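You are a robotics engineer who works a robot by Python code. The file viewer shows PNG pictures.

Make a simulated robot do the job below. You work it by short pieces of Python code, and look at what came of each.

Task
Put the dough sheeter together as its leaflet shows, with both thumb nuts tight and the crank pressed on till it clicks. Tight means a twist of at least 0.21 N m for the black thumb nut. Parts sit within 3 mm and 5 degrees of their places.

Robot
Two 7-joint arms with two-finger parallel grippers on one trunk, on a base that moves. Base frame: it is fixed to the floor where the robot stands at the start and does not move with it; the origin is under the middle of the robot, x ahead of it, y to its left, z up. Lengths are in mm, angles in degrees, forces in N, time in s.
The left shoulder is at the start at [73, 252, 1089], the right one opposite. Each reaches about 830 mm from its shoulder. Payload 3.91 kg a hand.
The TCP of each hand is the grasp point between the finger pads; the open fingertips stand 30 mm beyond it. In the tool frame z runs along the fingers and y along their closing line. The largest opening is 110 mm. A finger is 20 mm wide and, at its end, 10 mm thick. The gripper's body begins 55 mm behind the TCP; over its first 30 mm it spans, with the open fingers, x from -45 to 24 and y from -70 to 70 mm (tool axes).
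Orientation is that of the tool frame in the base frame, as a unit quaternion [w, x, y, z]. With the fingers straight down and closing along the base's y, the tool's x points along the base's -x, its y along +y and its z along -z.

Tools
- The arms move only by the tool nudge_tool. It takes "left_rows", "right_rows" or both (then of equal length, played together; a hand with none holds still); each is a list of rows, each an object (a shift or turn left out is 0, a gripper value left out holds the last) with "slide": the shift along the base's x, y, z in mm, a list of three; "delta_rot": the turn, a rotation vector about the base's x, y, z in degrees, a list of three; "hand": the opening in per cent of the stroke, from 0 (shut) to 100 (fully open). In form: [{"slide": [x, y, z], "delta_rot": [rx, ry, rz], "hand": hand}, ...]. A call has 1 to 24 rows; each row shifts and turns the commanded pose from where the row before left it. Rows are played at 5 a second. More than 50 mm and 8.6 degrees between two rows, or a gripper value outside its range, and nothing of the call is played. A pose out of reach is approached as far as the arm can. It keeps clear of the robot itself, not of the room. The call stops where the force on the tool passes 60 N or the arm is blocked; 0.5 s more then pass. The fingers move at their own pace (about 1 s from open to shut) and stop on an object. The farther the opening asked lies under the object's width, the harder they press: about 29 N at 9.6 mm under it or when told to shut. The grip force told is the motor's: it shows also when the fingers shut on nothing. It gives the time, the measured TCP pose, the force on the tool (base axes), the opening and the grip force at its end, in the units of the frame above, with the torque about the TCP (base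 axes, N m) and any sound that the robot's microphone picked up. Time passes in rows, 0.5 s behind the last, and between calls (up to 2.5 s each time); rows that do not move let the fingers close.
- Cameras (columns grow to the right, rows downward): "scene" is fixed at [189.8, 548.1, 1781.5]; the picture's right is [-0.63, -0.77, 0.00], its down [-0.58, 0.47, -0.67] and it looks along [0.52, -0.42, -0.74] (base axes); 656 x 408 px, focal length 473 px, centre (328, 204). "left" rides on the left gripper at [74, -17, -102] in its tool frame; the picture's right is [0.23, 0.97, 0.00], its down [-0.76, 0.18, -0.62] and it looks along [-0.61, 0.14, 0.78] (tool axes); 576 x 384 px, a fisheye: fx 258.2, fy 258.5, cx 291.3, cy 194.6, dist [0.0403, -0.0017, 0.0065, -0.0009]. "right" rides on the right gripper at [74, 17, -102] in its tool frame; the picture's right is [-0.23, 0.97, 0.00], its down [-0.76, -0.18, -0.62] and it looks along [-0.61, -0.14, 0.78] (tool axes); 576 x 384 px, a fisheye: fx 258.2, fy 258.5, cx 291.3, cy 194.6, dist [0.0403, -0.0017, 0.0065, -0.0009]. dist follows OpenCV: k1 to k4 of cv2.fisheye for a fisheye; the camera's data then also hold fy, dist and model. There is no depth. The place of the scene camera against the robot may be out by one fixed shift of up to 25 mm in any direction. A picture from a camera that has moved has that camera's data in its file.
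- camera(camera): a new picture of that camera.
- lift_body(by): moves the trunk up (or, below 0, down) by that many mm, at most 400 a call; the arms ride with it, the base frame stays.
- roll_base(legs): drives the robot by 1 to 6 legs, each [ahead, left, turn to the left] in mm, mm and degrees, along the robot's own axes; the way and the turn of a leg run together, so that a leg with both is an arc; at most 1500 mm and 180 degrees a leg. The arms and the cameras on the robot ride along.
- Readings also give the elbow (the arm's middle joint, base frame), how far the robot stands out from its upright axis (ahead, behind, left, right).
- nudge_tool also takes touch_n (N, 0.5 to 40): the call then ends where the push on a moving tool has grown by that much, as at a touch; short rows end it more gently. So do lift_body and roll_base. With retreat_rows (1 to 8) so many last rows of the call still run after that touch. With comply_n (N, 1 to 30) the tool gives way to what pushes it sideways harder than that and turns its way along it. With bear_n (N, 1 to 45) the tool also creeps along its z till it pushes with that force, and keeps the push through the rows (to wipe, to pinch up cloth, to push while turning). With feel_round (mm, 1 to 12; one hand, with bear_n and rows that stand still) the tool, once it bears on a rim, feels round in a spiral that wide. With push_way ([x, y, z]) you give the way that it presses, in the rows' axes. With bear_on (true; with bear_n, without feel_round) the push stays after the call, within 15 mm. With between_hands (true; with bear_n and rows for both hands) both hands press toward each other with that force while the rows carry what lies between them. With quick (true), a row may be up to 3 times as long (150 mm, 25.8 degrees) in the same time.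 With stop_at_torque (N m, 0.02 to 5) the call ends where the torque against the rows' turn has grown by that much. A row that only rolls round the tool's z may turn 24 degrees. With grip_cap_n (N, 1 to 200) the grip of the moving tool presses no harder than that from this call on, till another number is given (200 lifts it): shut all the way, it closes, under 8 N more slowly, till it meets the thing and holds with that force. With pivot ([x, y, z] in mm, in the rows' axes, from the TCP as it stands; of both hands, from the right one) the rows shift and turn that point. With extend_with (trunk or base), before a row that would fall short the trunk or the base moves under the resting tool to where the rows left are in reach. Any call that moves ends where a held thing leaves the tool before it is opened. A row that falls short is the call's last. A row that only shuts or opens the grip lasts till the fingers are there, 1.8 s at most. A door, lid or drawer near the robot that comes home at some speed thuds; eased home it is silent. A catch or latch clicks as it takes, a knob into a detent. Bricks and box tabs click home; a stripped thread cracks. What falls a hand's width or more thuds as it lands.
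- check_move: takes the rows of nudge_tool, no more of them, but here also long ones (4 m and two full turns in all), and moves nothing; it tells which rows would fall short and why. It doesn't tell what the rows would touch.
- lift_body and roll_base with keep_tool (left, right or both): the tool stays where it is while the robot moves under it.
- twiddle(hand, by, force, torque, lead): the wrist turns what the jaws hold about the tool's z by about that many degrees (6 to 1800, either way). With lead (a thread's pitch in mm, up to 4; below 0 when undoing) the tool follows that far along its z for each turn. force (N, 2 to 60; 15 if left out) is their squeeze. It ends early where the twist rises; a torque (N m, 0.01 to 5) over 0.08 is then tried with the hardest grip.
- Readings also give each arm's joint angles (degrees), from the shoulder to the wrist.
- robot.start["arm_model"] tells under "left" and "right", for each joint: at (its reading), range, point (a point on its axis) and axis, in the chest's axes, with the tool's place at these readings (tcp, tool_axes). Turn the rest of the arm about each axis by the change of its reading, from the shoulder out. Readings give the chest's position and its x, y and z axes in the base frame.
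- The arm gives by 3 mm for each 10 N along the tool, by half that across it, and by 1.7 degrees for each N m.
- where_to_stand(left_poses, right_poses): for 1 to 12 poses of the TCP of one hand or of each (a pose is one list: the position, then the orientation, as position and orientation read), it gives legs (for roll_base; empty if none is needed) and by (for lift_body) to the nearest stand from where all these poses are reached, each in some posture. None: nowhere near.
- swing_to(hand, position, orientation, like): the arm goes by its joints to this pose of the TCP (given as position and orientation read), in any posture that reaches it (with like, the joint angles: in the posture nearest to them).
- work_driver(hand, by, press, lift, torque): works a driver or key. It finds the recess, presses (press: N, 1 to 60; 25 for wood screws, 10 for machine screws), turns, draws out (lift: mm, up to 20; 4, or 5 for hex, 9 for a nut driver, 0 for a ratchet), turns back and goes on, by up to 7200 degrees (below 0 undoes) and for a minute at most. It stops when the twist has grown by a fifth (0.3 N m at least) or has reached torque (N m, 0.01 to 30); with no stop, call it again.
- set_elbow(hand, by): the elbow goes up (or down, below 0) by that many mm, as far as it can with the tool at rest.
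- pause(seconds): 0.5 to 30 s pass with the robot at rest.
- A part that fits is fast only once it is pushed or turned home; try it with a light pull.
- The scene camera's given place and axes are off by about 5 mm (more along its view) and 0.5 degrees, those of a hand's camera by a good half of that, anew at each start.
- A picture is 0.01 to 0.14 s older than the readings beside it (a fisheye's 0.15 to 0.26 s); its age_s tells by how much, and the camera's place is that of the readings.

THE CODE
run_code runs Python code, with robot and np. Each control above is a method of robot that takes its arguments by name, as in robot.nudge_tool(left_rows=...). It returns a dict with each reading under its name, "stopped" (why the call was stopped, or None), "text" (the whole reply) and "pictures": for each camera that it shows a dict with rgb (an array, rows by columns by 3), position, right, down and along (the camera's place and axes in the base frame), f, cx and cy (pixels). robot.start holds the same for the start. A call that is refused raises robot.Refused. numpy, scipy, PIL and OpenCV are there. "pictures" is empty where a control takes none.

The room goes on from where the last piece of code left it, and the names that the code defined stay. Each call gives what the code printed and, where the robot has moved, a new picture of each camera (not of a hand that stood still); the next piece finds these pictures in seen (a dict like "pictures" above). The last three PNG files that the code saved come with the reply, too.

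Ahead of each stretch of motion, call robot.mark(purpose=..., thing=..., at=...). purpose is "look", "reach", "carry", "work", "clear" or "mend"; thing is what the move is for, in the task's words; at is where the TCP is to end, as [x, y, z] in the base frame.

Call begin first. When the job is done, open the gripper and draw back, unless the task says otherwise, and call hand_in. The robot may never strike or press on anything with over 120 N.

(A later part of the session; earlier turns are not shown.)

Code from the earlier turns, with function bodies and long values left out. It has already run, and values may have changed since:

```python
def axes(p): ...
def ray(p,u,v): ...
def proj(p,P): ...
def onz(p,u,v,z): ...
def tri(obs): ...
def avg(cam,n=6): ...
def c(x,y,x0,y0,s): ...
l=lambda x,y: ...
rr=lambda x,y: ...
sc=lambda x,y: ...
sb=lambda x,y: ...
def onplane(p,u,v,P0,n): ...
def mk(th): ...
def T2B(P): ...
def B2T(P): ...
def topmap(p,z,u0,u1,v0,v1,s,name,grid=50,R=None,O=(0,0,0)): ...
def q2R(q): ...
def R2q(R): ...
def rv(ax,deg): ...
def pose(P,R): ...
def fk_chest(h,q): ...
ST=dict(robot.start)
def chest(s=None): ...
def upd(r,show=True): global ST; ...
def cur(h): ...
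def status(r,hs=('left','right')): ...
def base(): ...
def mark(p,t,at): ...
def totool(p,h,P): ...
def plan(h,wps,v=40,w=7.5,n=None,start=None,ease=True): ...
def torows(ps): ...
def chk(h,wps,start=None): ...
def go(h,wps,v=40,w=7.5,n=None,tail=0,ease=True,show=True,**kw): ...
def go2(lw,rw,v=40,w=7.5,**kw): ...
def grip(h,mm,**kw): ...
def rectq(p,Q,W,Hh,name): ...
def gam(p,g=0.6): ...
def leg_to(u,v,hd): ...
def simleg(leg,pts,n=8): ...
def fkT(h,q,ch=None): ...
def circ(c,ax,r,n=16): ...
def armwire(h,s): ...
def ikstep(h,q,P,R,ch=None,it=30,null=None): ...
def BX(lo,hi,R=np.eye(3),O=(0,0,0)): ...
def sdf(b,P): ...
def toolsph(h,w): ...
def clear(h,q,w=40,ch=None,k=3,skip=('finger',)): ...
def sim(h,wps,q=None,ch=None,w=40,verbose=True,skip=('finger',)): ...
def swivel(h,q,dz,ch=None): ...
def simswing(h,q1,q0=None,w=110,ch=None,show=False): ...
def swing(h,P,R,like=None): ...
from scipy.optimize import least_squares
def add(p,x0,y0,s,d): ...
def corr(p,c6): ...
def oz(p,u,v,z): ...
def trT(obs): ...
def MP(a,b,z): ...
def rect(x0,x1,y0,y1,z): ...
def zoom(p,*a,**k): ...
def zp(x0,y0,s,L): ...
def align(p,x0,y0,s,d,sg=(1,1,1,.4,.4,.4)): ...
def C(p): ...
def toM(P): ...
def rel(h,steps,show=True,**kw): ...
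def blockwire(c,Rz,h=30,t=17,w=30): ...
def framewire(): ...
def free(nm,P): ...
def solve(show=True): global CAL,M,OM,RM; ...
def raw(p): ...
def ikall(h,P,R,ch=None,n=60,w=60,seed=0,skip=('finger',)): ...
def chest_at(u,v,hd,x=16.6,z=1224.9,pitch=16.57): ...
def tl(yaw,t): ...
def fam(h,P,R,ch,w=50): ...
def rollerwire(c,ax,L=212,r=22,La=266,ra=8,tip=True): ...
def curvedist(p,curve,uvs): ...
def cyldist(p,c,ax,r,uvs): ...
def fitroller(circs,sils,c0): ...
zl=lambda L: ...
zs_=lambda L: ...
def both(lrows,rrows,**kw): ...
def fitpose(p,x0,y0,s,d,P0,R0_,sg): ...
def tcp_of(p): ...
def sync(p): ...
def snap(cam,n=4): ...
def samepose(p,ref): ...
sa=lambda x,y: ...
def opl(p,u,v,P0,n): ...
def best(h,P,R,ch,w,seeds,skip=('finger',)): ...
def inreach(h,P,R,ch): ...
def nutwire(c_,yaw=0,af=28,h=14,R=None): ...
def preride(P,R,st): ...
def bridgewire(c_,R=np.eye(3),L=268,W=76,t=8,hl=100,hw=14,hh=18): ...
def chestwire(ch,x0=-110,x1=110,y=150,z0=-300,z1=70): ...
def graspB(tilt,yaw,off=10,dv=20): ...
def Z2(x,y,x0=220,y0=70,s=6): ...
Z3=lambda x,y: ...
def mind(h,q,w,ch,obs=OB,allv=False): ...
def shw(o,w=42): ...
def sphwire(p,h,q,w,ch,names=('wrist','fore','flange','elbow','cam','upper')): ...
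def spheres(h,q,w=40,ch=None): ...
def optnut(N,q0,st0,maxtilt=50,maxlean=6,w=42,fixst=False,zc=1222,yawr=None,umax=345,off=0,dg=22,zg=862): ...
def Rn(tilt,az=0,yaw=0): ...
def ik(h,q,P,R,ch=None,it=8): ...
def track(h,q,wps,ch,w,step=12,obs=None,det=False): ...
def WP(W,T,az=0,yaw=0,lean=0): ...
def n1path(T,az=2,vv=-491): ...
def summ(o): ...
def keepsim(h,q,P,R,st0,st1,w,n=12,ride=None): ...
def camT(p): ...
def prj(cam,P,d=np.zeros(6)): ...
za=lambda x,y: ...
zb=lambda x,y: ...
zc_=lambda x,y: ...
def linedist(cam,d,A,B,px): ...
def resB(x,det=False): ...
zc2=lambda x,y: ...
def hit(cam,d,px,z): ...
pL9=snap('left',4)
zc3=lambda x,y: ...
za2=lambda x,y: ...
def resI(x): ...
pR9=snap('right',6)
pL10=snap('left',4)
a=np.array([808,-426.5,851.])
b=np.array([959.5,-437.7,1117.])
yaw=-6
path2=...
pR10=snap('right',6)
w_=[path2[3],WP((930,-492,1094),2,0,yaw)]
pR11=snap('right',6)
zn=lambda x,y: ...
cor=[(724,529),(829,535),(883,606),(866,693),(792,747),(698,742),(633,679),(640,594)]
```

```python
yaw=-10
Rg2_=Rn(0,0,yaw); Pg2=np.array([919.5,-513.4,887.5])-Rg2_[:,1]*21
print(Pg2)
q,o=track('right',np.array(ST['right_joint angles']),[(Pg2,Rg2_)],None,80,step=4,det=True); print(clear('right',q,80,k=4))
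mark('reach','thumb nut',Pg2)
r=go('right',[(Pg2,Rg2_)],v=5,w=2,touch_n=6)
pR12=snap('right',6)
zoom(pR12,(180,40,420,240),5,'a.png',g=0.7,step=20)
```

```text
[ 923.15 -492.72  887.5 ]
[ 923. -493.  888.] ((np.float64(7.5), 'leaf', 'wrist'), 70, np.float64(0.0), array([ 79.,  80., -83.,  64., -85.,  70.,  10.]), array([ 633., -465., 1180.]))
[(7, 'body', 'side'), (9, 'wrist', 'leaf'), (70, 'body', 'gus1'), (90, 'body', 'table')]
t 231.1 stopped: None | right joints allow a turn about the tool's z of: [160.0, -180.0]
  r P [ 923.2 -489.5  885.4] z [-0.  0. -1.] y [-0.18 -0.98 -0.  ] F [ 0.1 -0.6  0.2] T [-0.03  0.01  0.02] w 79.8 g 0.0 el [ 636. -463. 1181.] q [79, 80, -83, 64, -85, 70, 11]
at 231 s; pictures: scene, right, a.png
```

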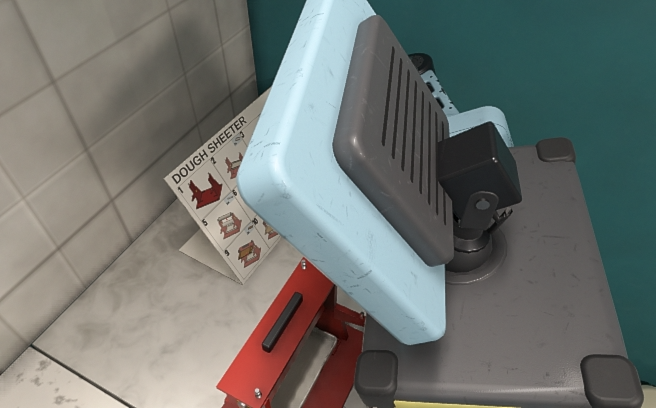

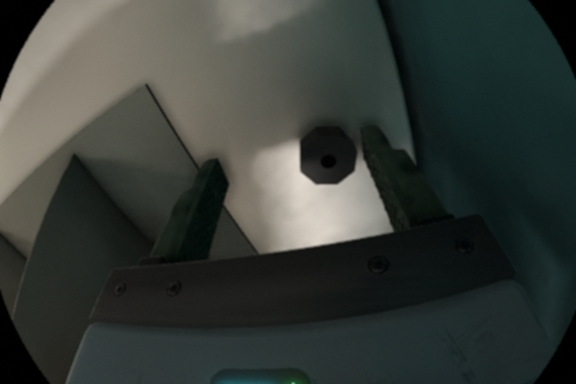

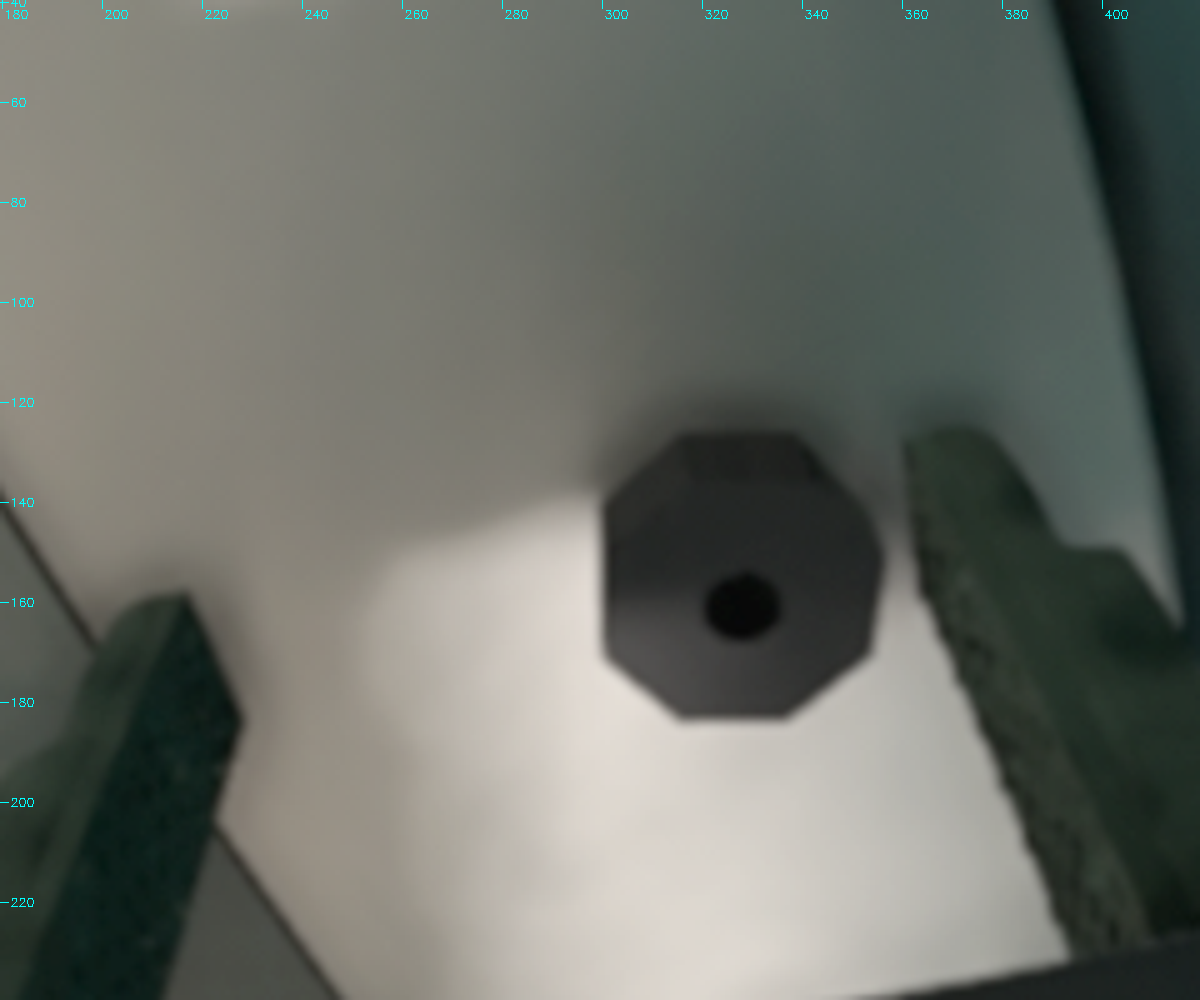

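```python
cor2={2:(887,553),3:(871,656),4:(789,720),5:(680,721),6:(602,656)}
P,R=cur('right'); print(P)
def octfit(p,cor,z,zf):
    Q=np.array([oz(p,*zf(*v),z)[:2] for v in cor.values()]); k=np.array(list(cor.keys()))
    f=lambda x:(x[:2]+x[2]*np.c_[np.cos(np.radians(x[3]-45*k)),np.sin(np.radians(x[3]-45*k))]-Q).ravel()
    c0=Q.mean(0); a0=np.degrees(np.arctan2(*(Q[0]-c0)[::-1]))+45*k[0]
    return least_squares(f,np.r_[c0,16,a0]).x
for z in (864,866,868,870,872,874):
    x=octfit(pR12,cor2,z,zn); h_=oz(pR12,*zn(743,607),z)
    print(z,x.round(1),'AF %.1f'%(x[2]*1.8478),h_.round(1),(R.T@(h_-P)).round(1))
print(trT([(pR11,*zn(758,645)),(pR12,*zn(743,607))]))
# fingertip corners in tool frame (check of the camera's mounting)
for p_ in [(187,593),(243,720),(906,438),(918,590)]:
    print((R.T@(oz(pR12,*zn(*p_),P[2]-30)-P)).round(1))
```

```text
[ 923.5  -490.49  886.25]
864 [ 916.1 -510.8   16.9    0.2] AF 31.1 [ 916.  -510.8  864. ] [-3.8 21.4 22.2]
866 [ 917.3 -511.    16.6    0.2] AF 30.6 [ 917.2 -511.   866. ] [-2.6 21.4 20.2]
868 [ 918.6 -511.1   16.3    0.2] AF 30.1 [ 918.5 -511.2  868. ] [-1.3 21.4 18.2]
870 [ 919.8 -511.3   16.     0.2] AF 29.6 [ 919.7 -511.4  870. ] [-0.  21.3 16.2]
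872 [ 921.1 -511.5   15.7    0.2] AF 29.1 [ 920.9 -511.6  872. ] [ 1.2 21.3 14.2]
874 [ 922.3 -511.7   15.5    0.2] AF 28.6 [ 922.2 -511.8  874. ] [ 2.5 21.2 12.2]
(array([ 940. , -514.5,  903.8]), [0.7, 0.7])
[  8.6 -41.8  30.2]
[-10.6 -42.1  30.2]
[ 9.1 42.8 29.8]
[-10.8  42.5  29.8]
at 231 s; pictures: none, as the robot has not moved
```

```python
r=grip('right',0)
pR13=snap('right',6)
zoom(pR13,(180,40,420,240),5,'a.png',g=0.6,step=20)
```

```text
t 231.8 stopped: None | right joints allow a turn about the tool's z of: [160.0, -180.0]
  r P [ 922.9 -489.7  885.3] z [-0.  0. -1.] y [-0.18 -0.98 -0.  ] F [ 0.5 -0.   0.9] T [-0.01 -0.01  0.01] w 28.5 g 29.2 el [ 636. -463. 1181.] q [79, 80, -83, 64, -85, 70, 11]
at 232 s; pictures: scene, right, a.png
```

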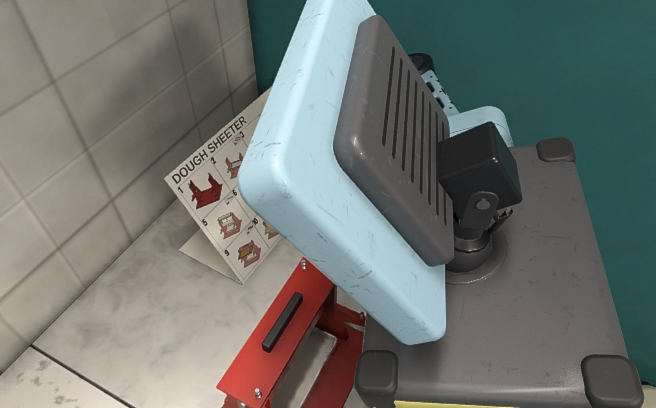

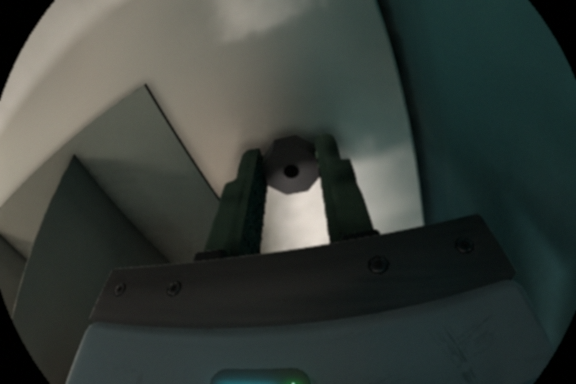

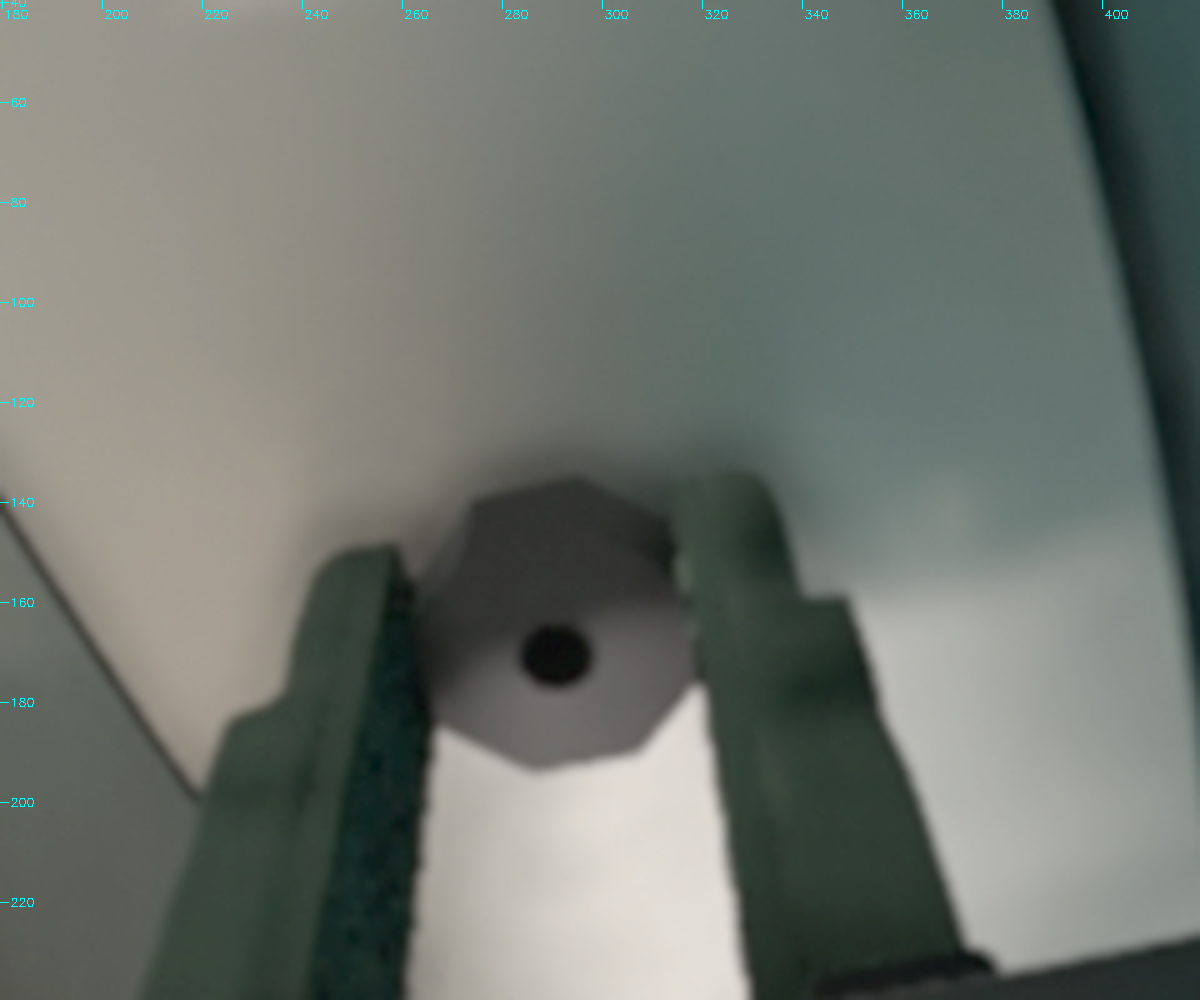

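```python
P,R=cur('right')
for zt in (12,14,16,18):
    h_=oz(pR13,*zn(556,656),P[2]-zt); x=octfit(pR13,{3:(703,675),4:(640,752),5:(534,773),6:(440,723)},P[2]-zt,zn)
    print(zt,(R.T@(h_-P)).round(1),'AF %.1f'%(x[2]*1.8478))
up=[WP((930,-492,1092),2,0,-8),path2[3],path2[2],path2[1],path2[0],WP((940,-430,1350),6,0)]
toL=[(np.array([800,-130,1170.]),Rn(2,0,10)),(MP(-25.8,117,1155),Rn(0,0,0))]
qr=np.array(ST['right_joint angles'])
q,o=track('right',qr,up+toL,None,29,step=6,det=True)
print(chk('right',up+toL))
zoom(seen['left'] if 'left' in seen else pL10,(240,80,330,180),10,'a.png',g=0.8,step=20)
```

```text
12 [ 1.1  1.4 12. ] AF 28.7
14 [-0.2  1.1 14. ] AF 29.2
16 [-1.5  0.8 16. ] AF 29.8
18 [-2.8  0.5 18. ] AF 30.3
[ 937. -492.  902.] ((np.float64(8.4), 'leaf', 'wrist'), 70, np.float64(0.0), array([ 81.,  80., -82.,  63., -86.,  71.,   8.]), array([ 636., -464., 1182.]))
[ 968. -493.  922.] ((np.float64(8.3), 'side', 'body'), 68, np.float64(0.0), array([ 83.,  79., -80.,  60., -87.,  68.,   5.]), array([ 644., -459., 1182.]))
[1027. -493.  981.] ((np.float64(8.4), 'side', 'body'), 65, np.float64(0.0), array([ 89.,  76., -76.,  56., -90.,  65.,  -1.]), array([ 658., -450., 1189.]))
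[1038. -492. 1058.] ((np.float64(8.5), 'side', 'body'), 65, np.float64(0.0), array([ 98.,  75., -73.,  54., -95.,  75.,  -5.]), array([ 666., -445., 1208.]))
[1010. -485. 1115.] ((np.float64(10.9), 'side', 'body'), 76, np.float64(0.1), array([ 108.,   74.,  -72.,   54., -100.,   92.,   -3.]), array([ 670., -441., 1227.]))
[ 960. -430. 1161.] ((np.float64(6.8), 'leaf', 'finger'), 93, np.float64(0.1), array([112.,  77., -71.,  71., -98., 107.,  10.]), array([ 655., -453., 1235.]))
[ 800. -130. 1170.] ((np.float64(13.2), 'leaf', 'finger'), 107, np.float64(0.1), array([113.,  64., -70., 121., -76., 110.,  68.]), array([ 708., -403., 1244.]))
[ 600.  238. 1155.] ((np.float64(98.9), 'side', 'elbow'), 97, np.float64(0.1), array([121.,  -4., -79.,  99., -75.,  97., 124.]), array([ 745.,  -30., 1300.]))
CHK right every row is in reach
{'stopped': None, 'text': 'every row is in reach', 'every row is in reach': '', 'pictures': {}}
Traceback (most recent call last):
  File "code128", line 10, in <module>
    zoom(seen['left'] if 'left' in seen else pL10,(240,80,330,180),10,'a.png',g=0.8,step=20)
    ~~~~^^^^^^^^^^^^^^^^^^^^^^^^^^^^^^^^^^^^^^^^^^^^^^^^^^^^^^^^^^^^^^^^^^^^^^^^^^^^^^^^^^^^
  File "code25", line 3, in zoom
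    def zoom(p,*a,**k): return _zoom(C(p),*a,**k)
                                     ~^^^
  File "code28", line 7, in C
    def C(p): return corr(p,CAL[p['cam']]+p.get('adj',0))
                                ~^^^^^^^
KeyError: 'cam'
at 232 s; pictures: scene
```

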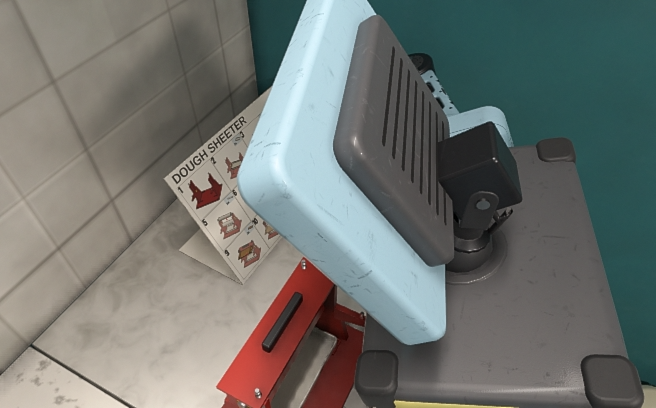

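```python
up=[WP((930,-492,1092),2,0,-8),path2[3],path2[2],path2[1],path2[0]]
toL=[(np.array([950,-474,1158.]),Rn(3,0,0)),(np.array([810,-130,1165.]),Rn(1,0,80)),(MP(-25.8,117,1152),Rn(0,0,180))]
q,o=track('right',qr,up+toL,None,29,step=6,det=True)
ok=min(x[0][0] for x in o)>6
print(chk('right',up+toL)['text'])
if ok:
    mark('carry','thumb nut',MP(-25.8,117,1108))
    r=go('right',up,v=16,w=4)
    if not r['stopped']:
        r=go('right',toL,v=38,w=8.2)
    pR14=snap('right',6); pL11=snap('left',5)
    zoom(pR14,(180,40,420,240),5,'a.png',g=0.8,step=20,pts=framewire())
    zoom(pL11,(200,60,380,240),6,'b.png',g=0.8,step=20,pts=framewire())
```

```text
[ 937. -492.  902.] ((np.float64(8.4), 'leaf', 'wrist'), 70, np.float64(0.0), array([ 81.,  80., -82.,  63., -86.,  71.,   8.]), array([ 636., -464., 1182.]))
[ 968. -493.  922.] ((np.float64(8.3), 'side', 'body'), 68, np.float64(0.0), array([ 83.,  79., -80.,  60., -87.,  68.,   5.]), array([ 644., -459., 1182.]))
[1027. -493.  981.] ((np.float64(8.4), 'side', 'body'), 65, np.float64(0.0), array([ 89.,  76., -76.,  56., -90.,  65.,  -1.]), array([ 658., -450., 1189.]))
[1038. -492. 1058.] ((np.float64(8.5), 'side', 'body'), 65, np.float64(0.0), array([ 98.,  75., -73.,  54., -95.,  75.,  -5.]), array([ 666., -445., 1208.]))
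[1010. -485. 1115.] ((np.float64(10.9), 'side', 'body'), 76, np.float64(0.1), array([ 108.,   74.,  -72.,   54., -100.,   92.,   -3.]), array([ 670., -441., 1227.]))
[ 950. -474. 1158.] ((np.float64(15.2), 'leaf', 'finger'), 93, np.float64(0.0), array([ 113.,   77.,  -72.,   63., -101.,  109.,    2.]), array([ 653., -454., 1236.]))
[ 810. -130. 1165.] ((np.float64(12.8), 'leaf', 'finger'), 109, np.float64(0.1), array([112.,  64., -70., 119., -77., 110.,  -4.]), array([ 711., -401., 1241.]))
[ 600.  238. 1152.] ((np.float64(100.0), 'table', 'finger'), 104, np.float64(0.1), array([114.,  -6., -74.,  99., -81., 104., -54.]), array([ 748.,  -21., 1263.]))
CHK right every row is in reach
every row is in reach
t 236.1 stopped: None | right joints allow a turn about the tool's z of: [170.0, -170.0]
  r P [1011.2 -484.2 1113.1] z [ 0.22 -0.   -0.98] y [-0. -1.  0.] F [ 0.1 -0.1  0. ] T [-0.03 -0.01 -0.01] w 28.6 g 28.8 el [ 672. -439. 1229.] q [109, 74, -74, 54, -100, 92, -3]
t 242.1 stopped: None | right joints allow a turn about the tool's z of: [250.0, -110.0]
  r P [ 598.7  237.1 1152.7] z [-0.01 -0.   -1.  ] y [-0.  1. -0.] F [-0.6 -0.6 -0.7] T [-0.01 -0.01  0.05] w 28.6 g 29.2 el [ 749.  -26. 1284.] q [117, -5, -77, 100, -78, 100, -55]
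at 242 s; pictures: scene, right, a.png, b.png
```

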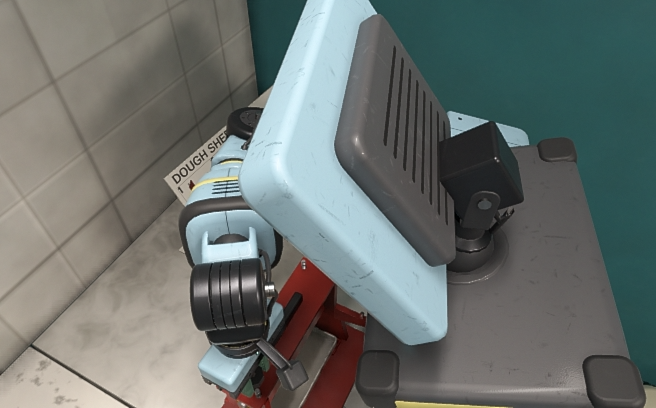

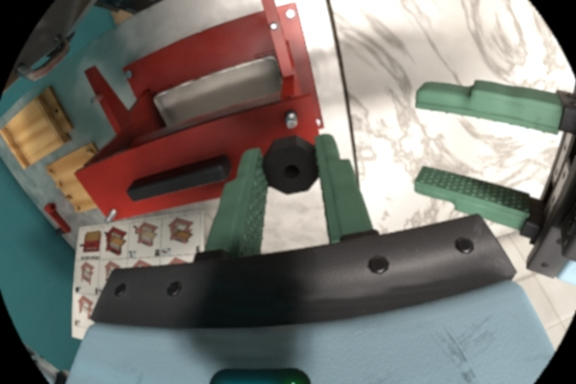

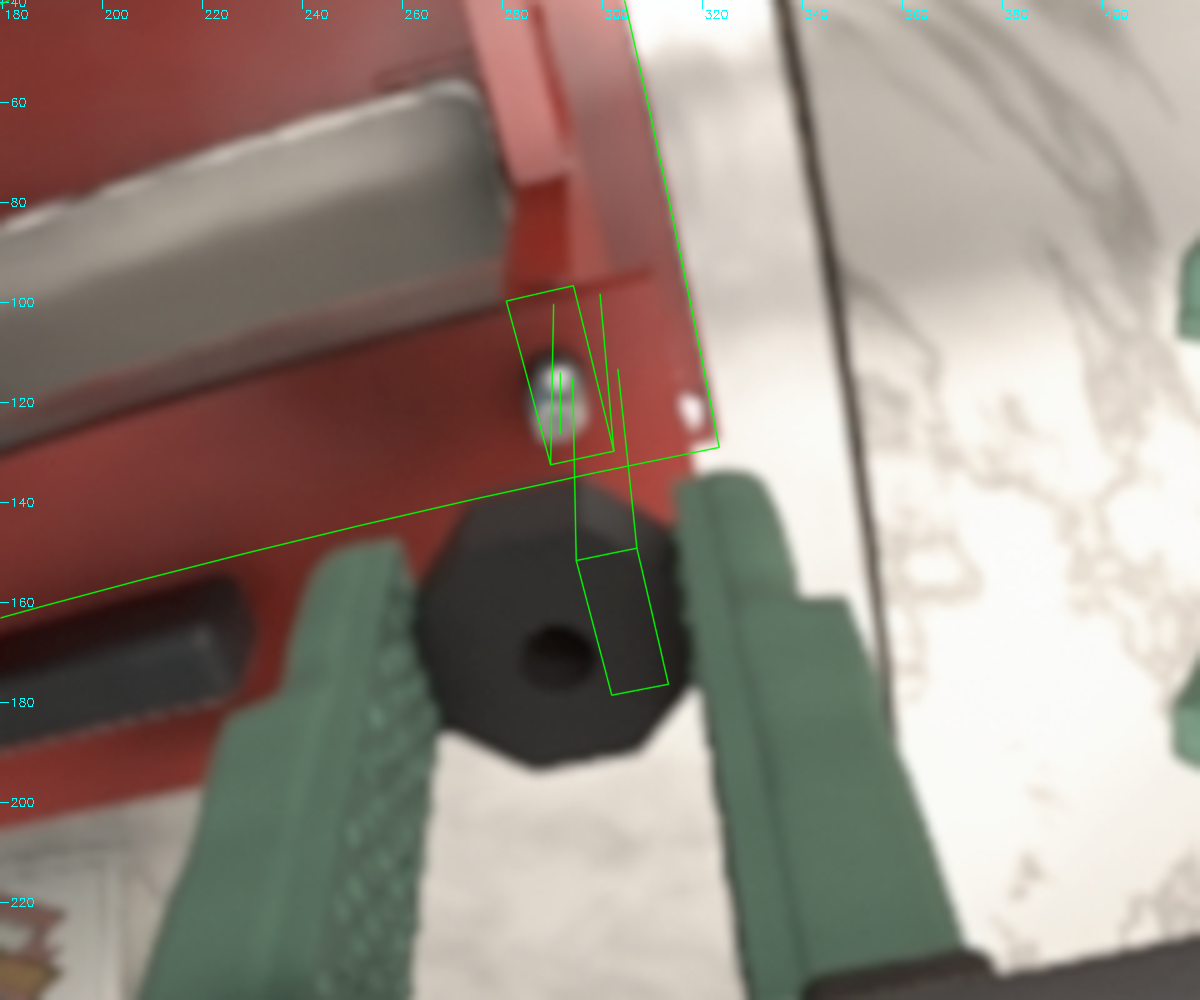

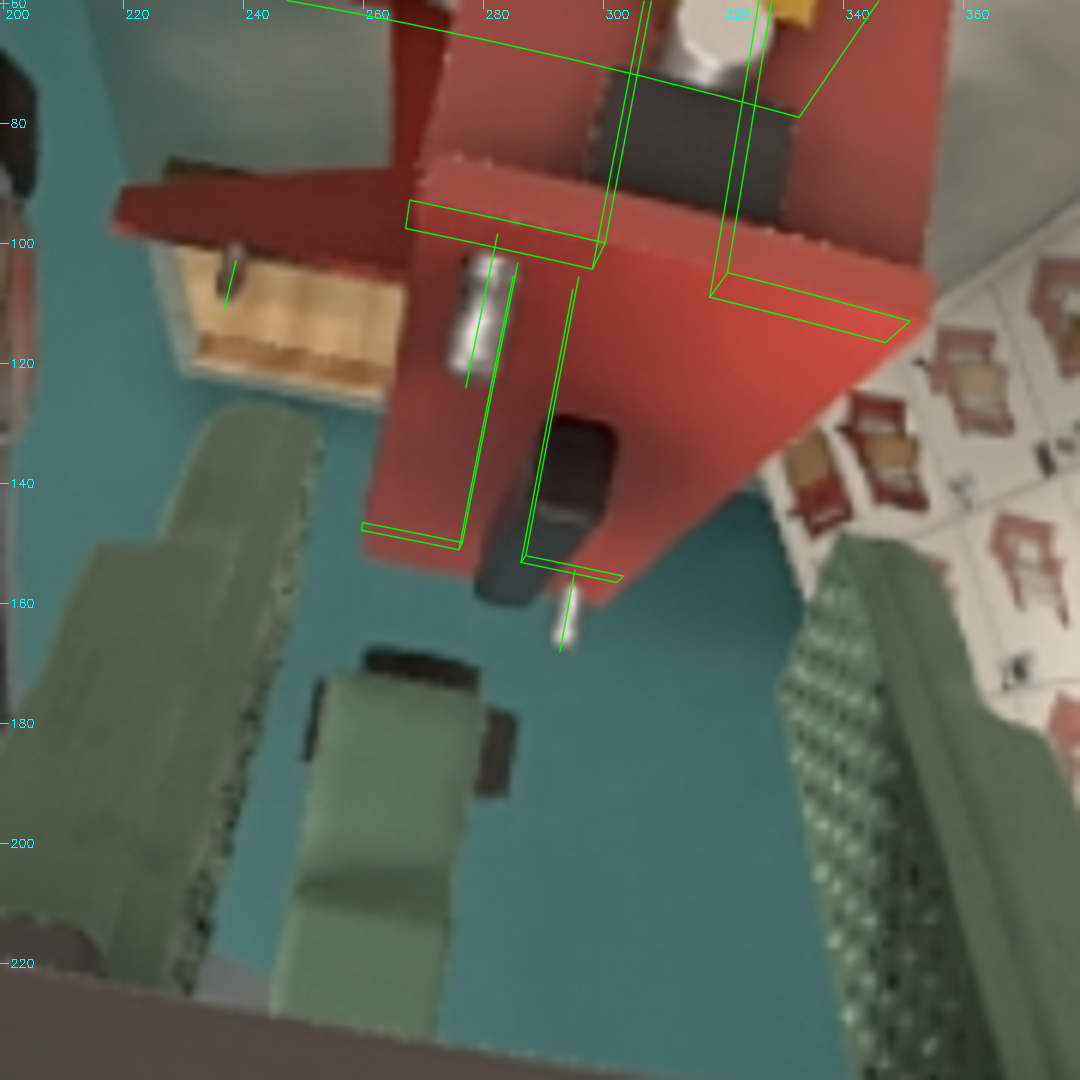

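```python
def ov(p,px,v):
    cam=camT(p); s=least_squares(lambda x:prj(cam,np.array([x[0],v,x[1]]))[0]-px,[620,1080]); return np.array([s.x[0],v,s.x[1]])
zl=lambda x,y:np.array(zp(200,60,6,[(x,y)])[0])
for nm,p_,v in [('nut bottom',(423,655),238),('collarL',(364,649),238),('collarR',(482,668),238),('headTL',(303,762),238),('headTR',(507,797),238),('headBL',(317,679),238),('headBR',(517,711),238),('stud top',(470,367),238),('stud base',(492,262),238),('finger tipL',(328,673),262),('finger tipR',(484,693),262)]:
    print(nm,ov(pL11,zl(*p_),v).round(1))
P,R=cur('right'); print(P,R)
for z in (1070,1072,1074):
    s=oz(pR14,*zn(557,425),z); print(z,s.round(1),(R.T@(s-P)).round(1), oz(pR14,*zn(557,378),z-17).round(1))
zoom(pR14,(260,90,330,150),14,'a.png',g=0.8,step=10)
zoom(pL11,(240,90,310,200),9,'b.png',g=0.8,step=10)
```

```text
nut bottom [ 601.   238.  1114.9]
collarL [ 592.4  238.  1115.7]
collarR [ 609.9  238.  1115.1]
headTL [ 586.7  238.  1133.6]
headTR [ 617.   238.  1133.1]
headBL [ 586.5  238.  1121.3]
headBR [ 616.2  238.  1120.3]
stud top [ 599.6  238.  1070.3]
stud base [ 599.7  238.  1052.7]
finger tipL [ 588.1  262.  1122.9]
finger tipR [ 608.7  262.  1121.6]
[ 596.89  237.1  1152.28] [[-1.   -0.   -0.01]
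 [-0.    1.   -0.  ]
 [ 0.01 -0.   -1.  ]]
1070 [ 599.6  237.5 1070. ] [-3.4  0.5 82.2] [ 598.5  237.7 1053. ]
1072 [ 598.8  237.7 1072. ] [-2.6  0.7 80.3] [ 597.7  237.9 1055. ]
1074 [ 598.   237.9 1074. ] [-1.8  0.9 78.3] [ 597.   238.1 1057. ]
at 242 s; pictures: a.png, b.png
```

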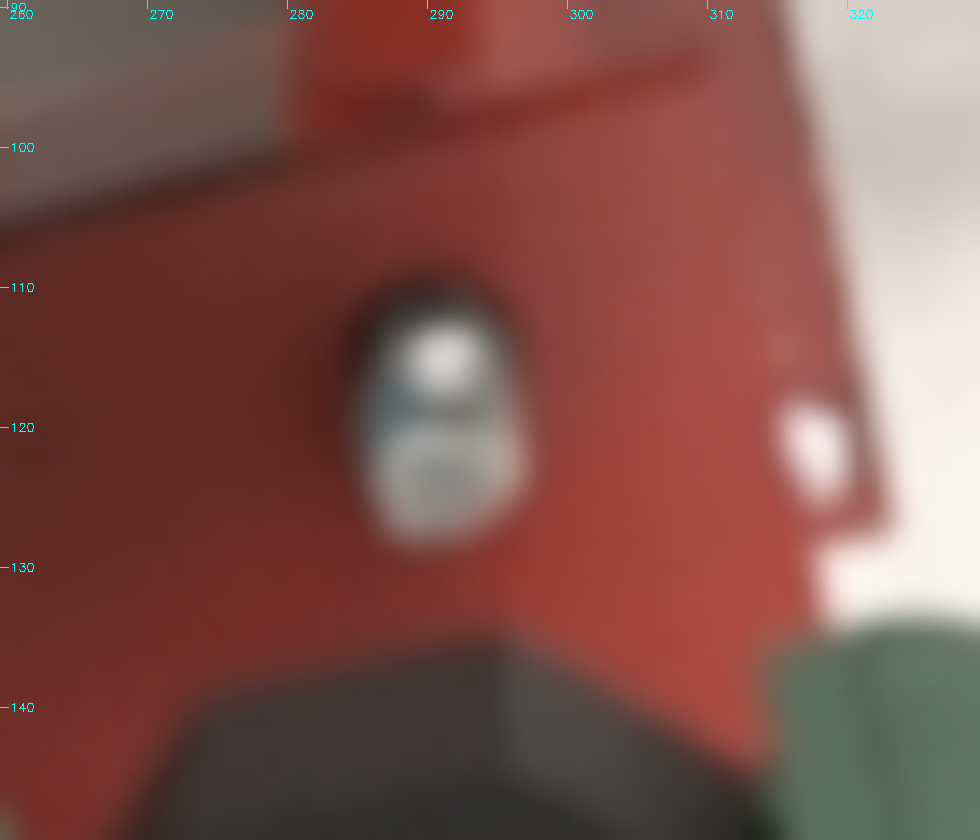

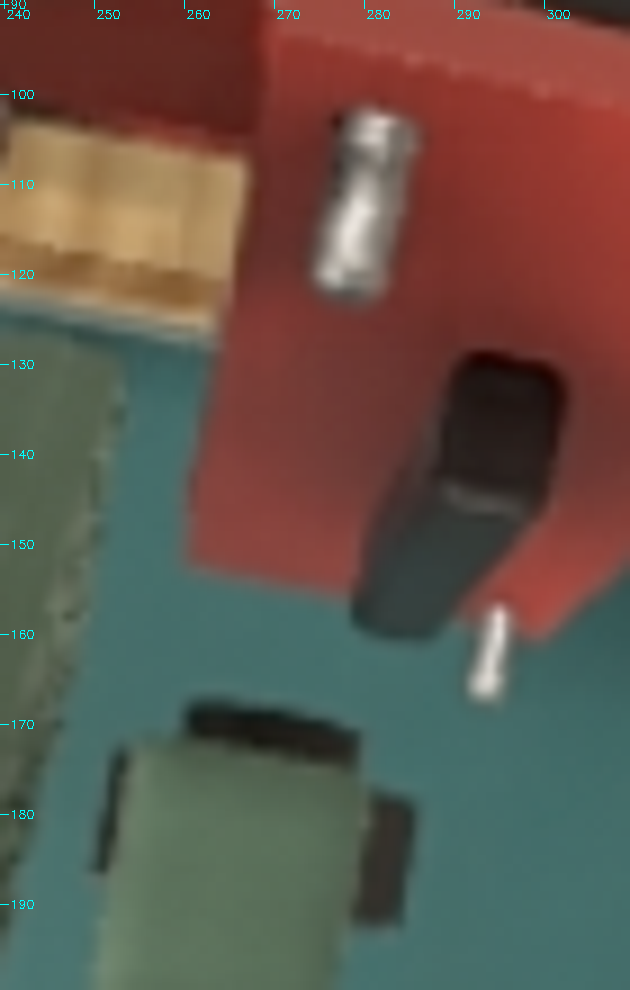

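```python
P,R=cur('right')
NT=np.array([-2.8,0.3,36.0])   # nut bottom in the tool frame
nb=P+R@NT; R1=Rn(0,0,180); P1=nb+[-1.0,0.1,-41.5]-R1@NT
mark('carry','thumb nut',P1-[0,0,4])
r=go('right',[(P1,R1)],v=10)
pL12=snap('left',6); pR15=snap('right',4)
zoom(pL12,(250,90,310,160),14,'b.png',g=0.8,step=10)
```

```text
t 243.6 stopped: None | right joints allow a turn about the tool's z of: [240.0, -110.0]
  r P [ 597.4  237.3 1111.8] z [ 0.  0. -1.] y [0.01 1.   0.  ] F [ 0.4  0.1 -0.6] T [-0.03  0.03  0.  ] w 28.6 g 28.6 el [ 750.  -28. 1263.] q [113, -4, -81, 102, -82, 97, -54]
at 244 s; pictures: scene, right, b.png
```

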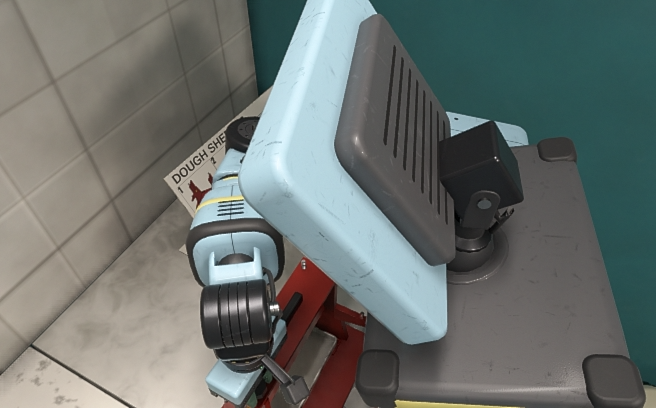

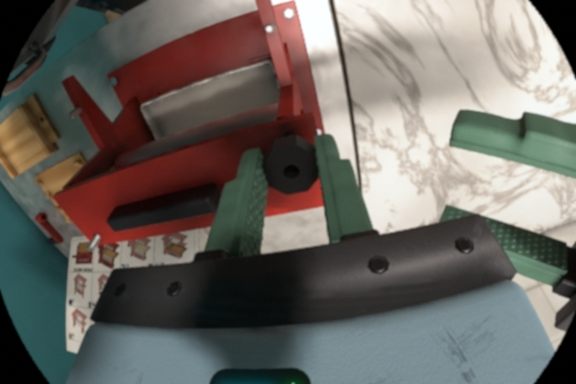

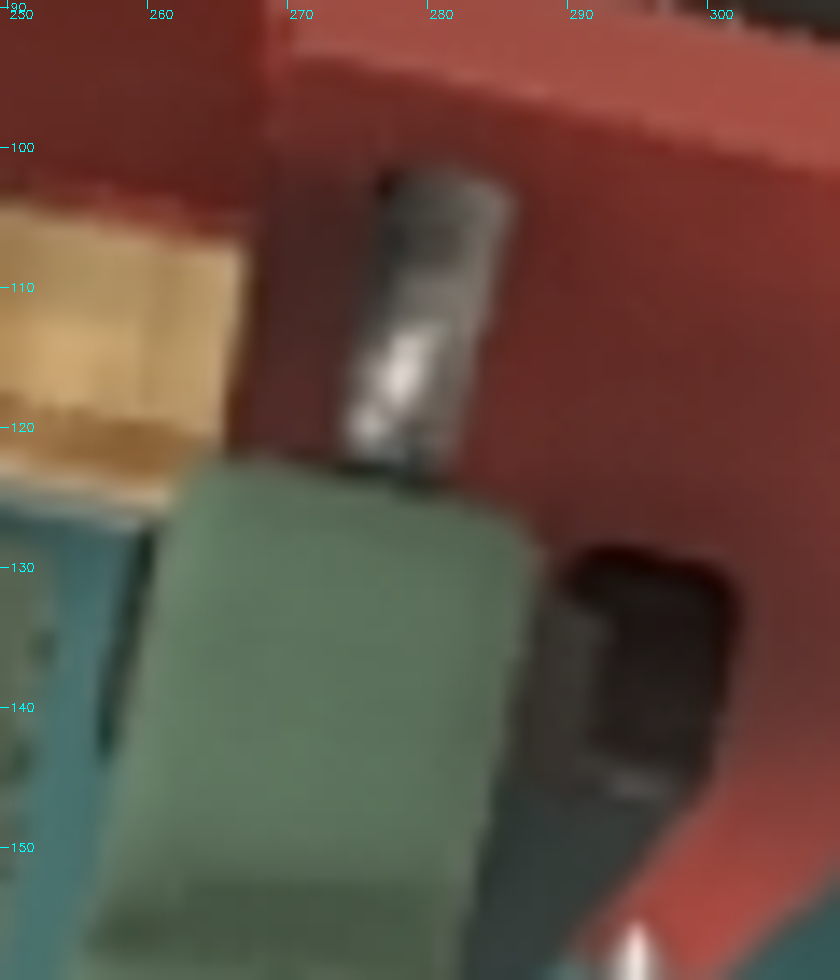

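```python
zl2=lambda x,y:np.array(zp(250,90,14,[(x,y)])[0])
fl=ov(pL11,zl2(152,600),262); fr=ov(pL11,zl2(522,650),262); hl=ov(pL11,zl2(100,760),238)
fl0=ov(pL11,zl(318,735),262); fr0=ov(pL11,zl(477,756),262)
print(fl.round(1),fr.round(1),hl.round(1),fl0.round(1),fr0.round(1))
du=599.6-(601.3+((fl+fr)-(fl0+fr0))[0]/2); print(du)
print(oz(pR14,299.5,13,972), oz(pR14,274,26,988.5).round(1),oz(pR15,269,29,988.5).round(1),cur('right')[0])
du=float(np.clip(du,-1,1))
mark('carry','thumb nut',cur('right')[0]-[0,0,5])
r=rel('right',[(du,0,-1.5)]+[(0,0,-1.2)]*8,touch_n=4)
pL13=snap('left',6); pR16=snap('right',4)
zoom(pL13,(250,90,310,160),14,'b.png',g=0.8,step=10)
```

```text
[ 586.7  262.  1091. ] [ 608.1  262.  1089.4] [ 585.2  238.  1095.3] [ 588.3  262.  1131.1] [ 609.3  262.  1129.9]
-0.2936479528424343
[521.31 264.08 972.  ] [528.2 237.6 988.5] [530.9 235.4 988.5] [ 597.92  235.92 1111.86]
t 245.8 stopped: None | right joints allow a turn about the tool's z of: [230.0, -110.0]
  r P [ 598.1  236.8 1100. ] z [ 0.  0. -1.] y [0.01 1.   0.  ] F [ 0.3 -0.8  0.8] T [-0.   -0.01  0.  ] w 28.6 g 29.2 el [ 753.  -27. 1256.] q [112, -4, -82, 103, -83, 96, -54]
at 246 s; pictures: scene, right, b.png
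```

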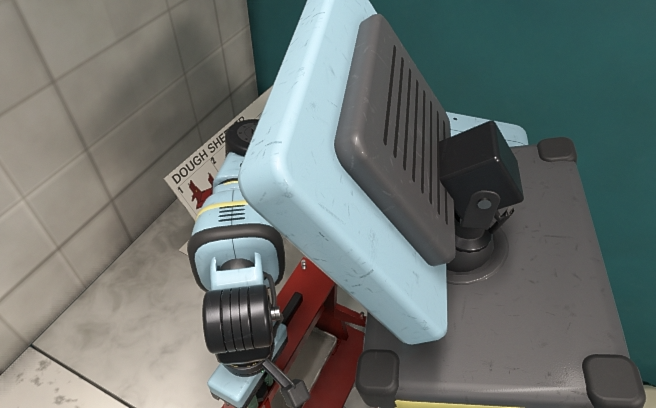

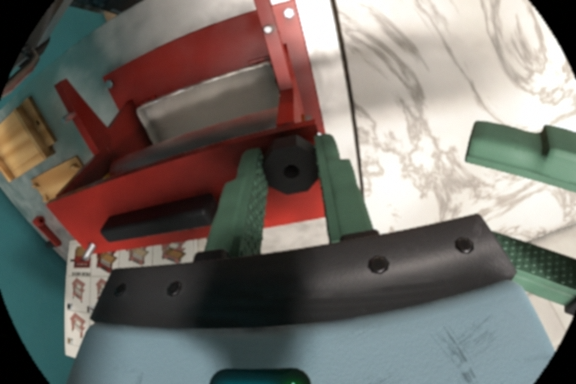

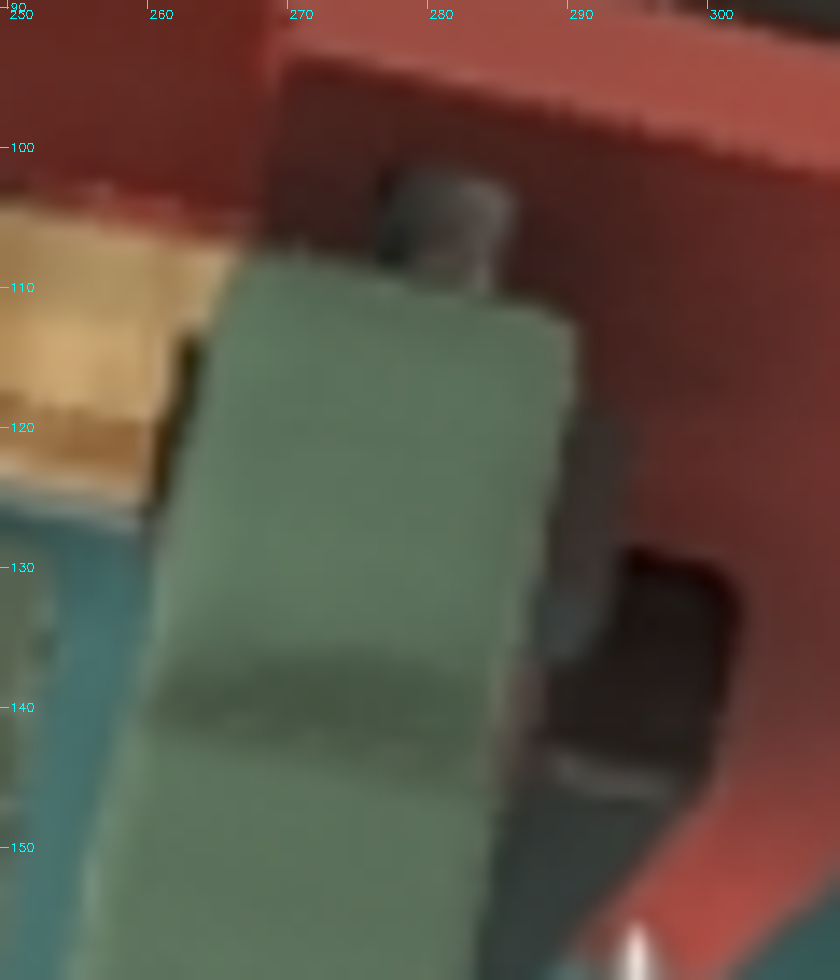

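```python
mark('carry','thumb nut',cur('right')[0]-[0,0,2])
r=rel('right',[(0,0,-1.0)]*10,touch_n=4)
pL14=snap('left',6)
zoom(pL14,(250,90,310,160),14,'b.png',g=0.8,step=10)
zoom(pL9,(220,0,290,60),10,'a.png',g=0.8,step=10)
```

```text
t 247.6 stopped: stopped in row 6 (right hand): the force on the tool changed by as much as was asked; the commanded pose now lies on the row's line, as far along as the tool got | right joints allow a turn about the tool's z of: [230.0, -110.0] / stopped in row 6 (right hand): the force on the tool changed by as much as was asked; the commanded pose now lies on the row's line, as far along as the tool got
  r P [ 597.7  236.4 1097.5] z [ 0. -0. -1.] y [ 0.01  1.   -0.  ] F [-0.2  0.2  0.3] T [-0.03  0.01  0.02] w 28.6 g 29.1 el [ 753.  -27. 1254.] q [112, -4, -83, 103, -83, 96, -54]
at 248 s; pictures: scene, right, b.png, a.png
```

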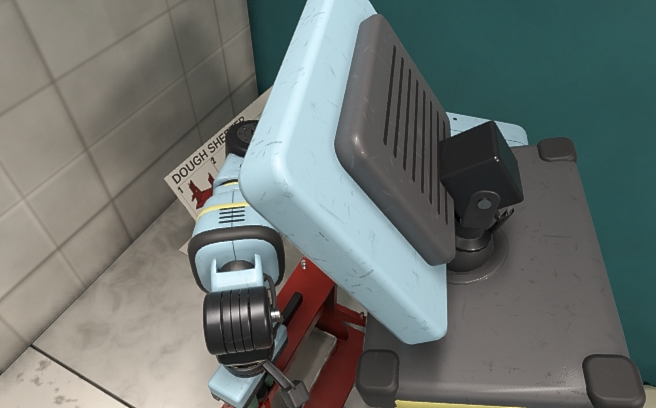

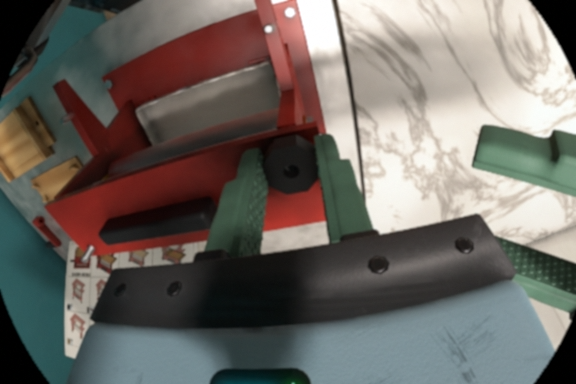

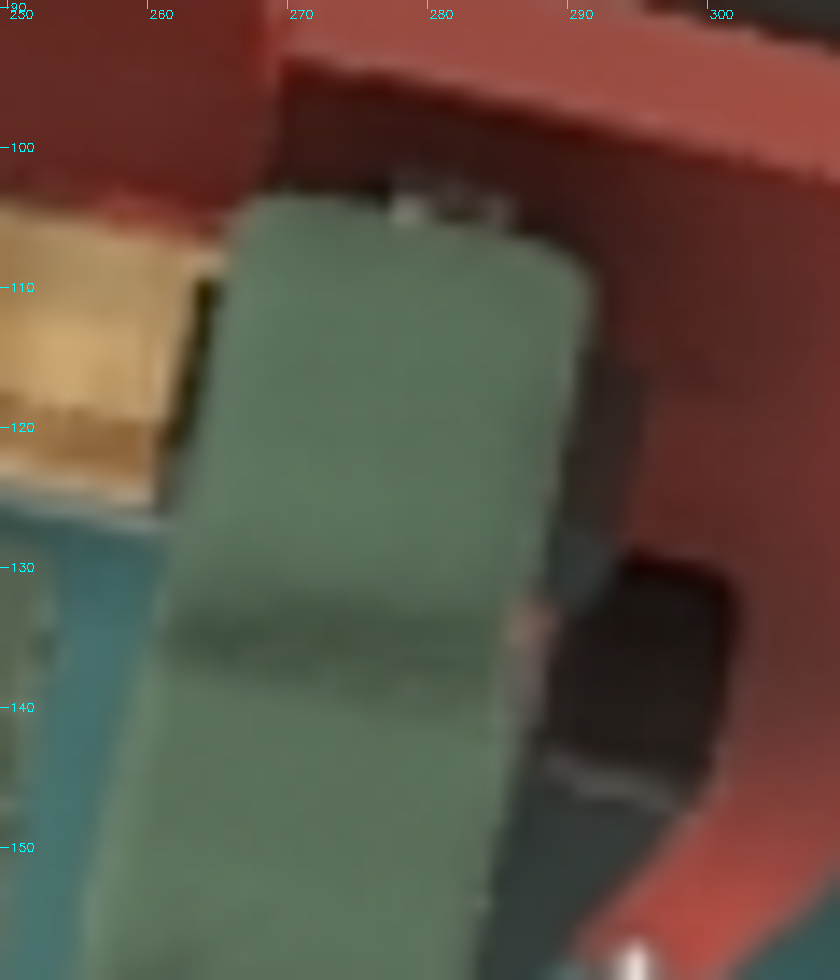

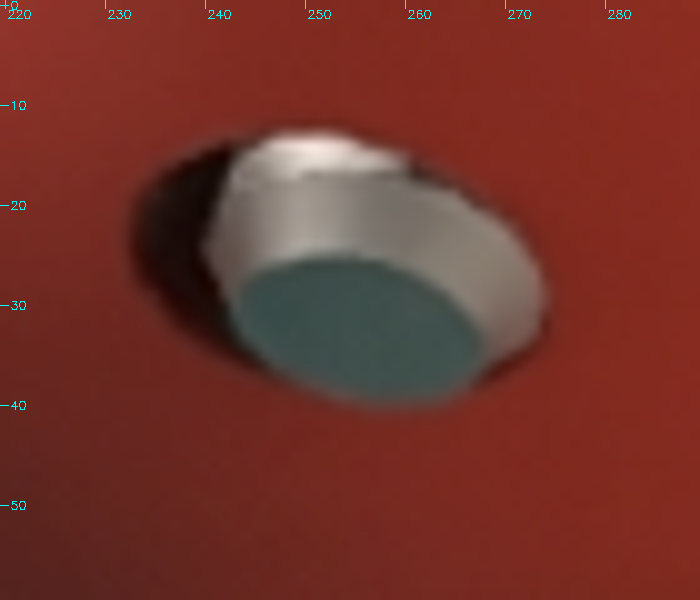

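```python
Cs,rs,ns,_=spheres('left',np.array(ST['left_joint angles']),48)
S_=MP(-25.8,117,0)
d=[(round(float(np.hypot(np.hypot(*(c-S_)[:2])-86,c[2]-1208)-21-r_)),n) for c,r_,n in zip(Cs,rs,ns)]
print(sorted(d)[:3])
P,R=cur('right'); PL,RL=cur('left')
mark('work','thumb nut',P+[2.6,0.3,-6])
r=grip('right',38)
r=both(torows(plan('left',[(PL+[0,22,-12],RL)],n=3)),torows(plan('right',[(P+[2.6,0.3,-0.5],R)],n=3)))
pL15=snap('left',5)
r=robot.twiddle(hand='right',by=720,force=15,torque=0.3,lead=2.0); upd(r); print(r['text'][:700])
pL16=snap('left',5); pR17=snap('right',4)
zoom(pL15,(250,100,310,170),10,'a.png',g=0.7,step=10);zoom(pL16,(250,100,310,170),10,'b.png',g=0.7,step=10)
```

```text
[(5, 'box'), (8, 'box'), (23, 'body')]
t 248.1 stopped: None | right joints allow a turn about the tool's z of: [230.0, -110.0]
  r P [ 597.3  238.3 1096.8] z [ 0. -0. -1.] y [ 0.01  1.   -0.  ] F [ 0.4 -0.6 -0.3] T [-0.05 -0.01  0.  ] w 37.5 g 0.1 el [ 753.  -26. 1251.] q [112, -4, -83, 103, -83, 96, -54]
t 249.2 stopped: None | left joints allow a turn about the tool's z of: [130.0, -240.0] / right joints allow a turn about the tool's z of: [230.0, -110.0]
  l P [ 607.7  360.5 1122.8] z [ 0.   -0.76 -0.65] y [ 1.    0.01 -0.  ] F [0.4 0.4 0.2] T [-0.05  0.    0.01] w 47.7 g 0.0 el [ 334.  627. 1188.] q [88, 71, -63, 120, 132, -76, -61]
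  r P [ 601.6  234.9 1096.9] z [ 0. -0. -1.] y [ 0.01  1.   -0.  ] F [-0.5  0.   0. ] T [ 0.02 -0.01  0.03] w 37.5 g 0.0 el [ 754.  -28. 1251.] q [112, -4, -83, 103, -83, 96, -54]
t 275.1 stopped: None | fingers rolled: 720.0 / strokes: 5
  l P [ 608.3  360.7 1122.9] z [ 0.01 -0.76 -0.65] y [ 1.    0.01 -0.  ] F [-0.2 -0.1  0. ] T [ 0.02  0.04 -0.01] w 47.7 g 0.0 el [ 334.  627. 1188.] q [88, 71, -63, 120, 132, -76, -61]
  r P [ 600.7  237.1 1094.2] z [ 0.01 -0.01 -1.  ] y [-0.01 -1.    0.01] F [-0.4  0.5 -0.4] T [ 0.03  0.01 -0.01] w 45.1 g 0.0 el [ 748.  -30. 1282.] q [118, -4, -88, 102, -79, 90, 125]
t: 275.1
left_position: [415.0, 572.6, 1122.9]
left_orientation: [0.349, 0.496, 0.762, -0.228]
left_wrist_force: [-0.1, -0.2, 0.0]
left_mean force: [-0.01, 0.27, -0.06]
left_ft_torque: [0.0, 0.04, -0.01]
left_gripper_width: 47.7
left_gripper_force: 0.0
left_joint angles: [88.3, 70.8, -63.0, 120.4, 132.1, -75.6, -60.9]
left_elbow: [57.3, 707.9, 1187.8]
right_position: [457.1, 456.2, 1094.2]
right_orientation: [0.006, 0.98, 0.199, 0.006]
right_wrist_force: [-0.6, 0.3, -0.4]
right_mean force: [-0.08, 0.06, 0.38]
right_ft_torque: [0.02, 0.02, -0.01]
right_gripper_width: 45.1
right_gripper_force: 0.0
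right_joint angles: [117.7, -4.1, -87.5, 102.3, -78.8, 90.3, 125.2]
right_elbow: [698.4, 269.9, 1
at 275 s; pictures: scene, right, left, a.png, b.png
```

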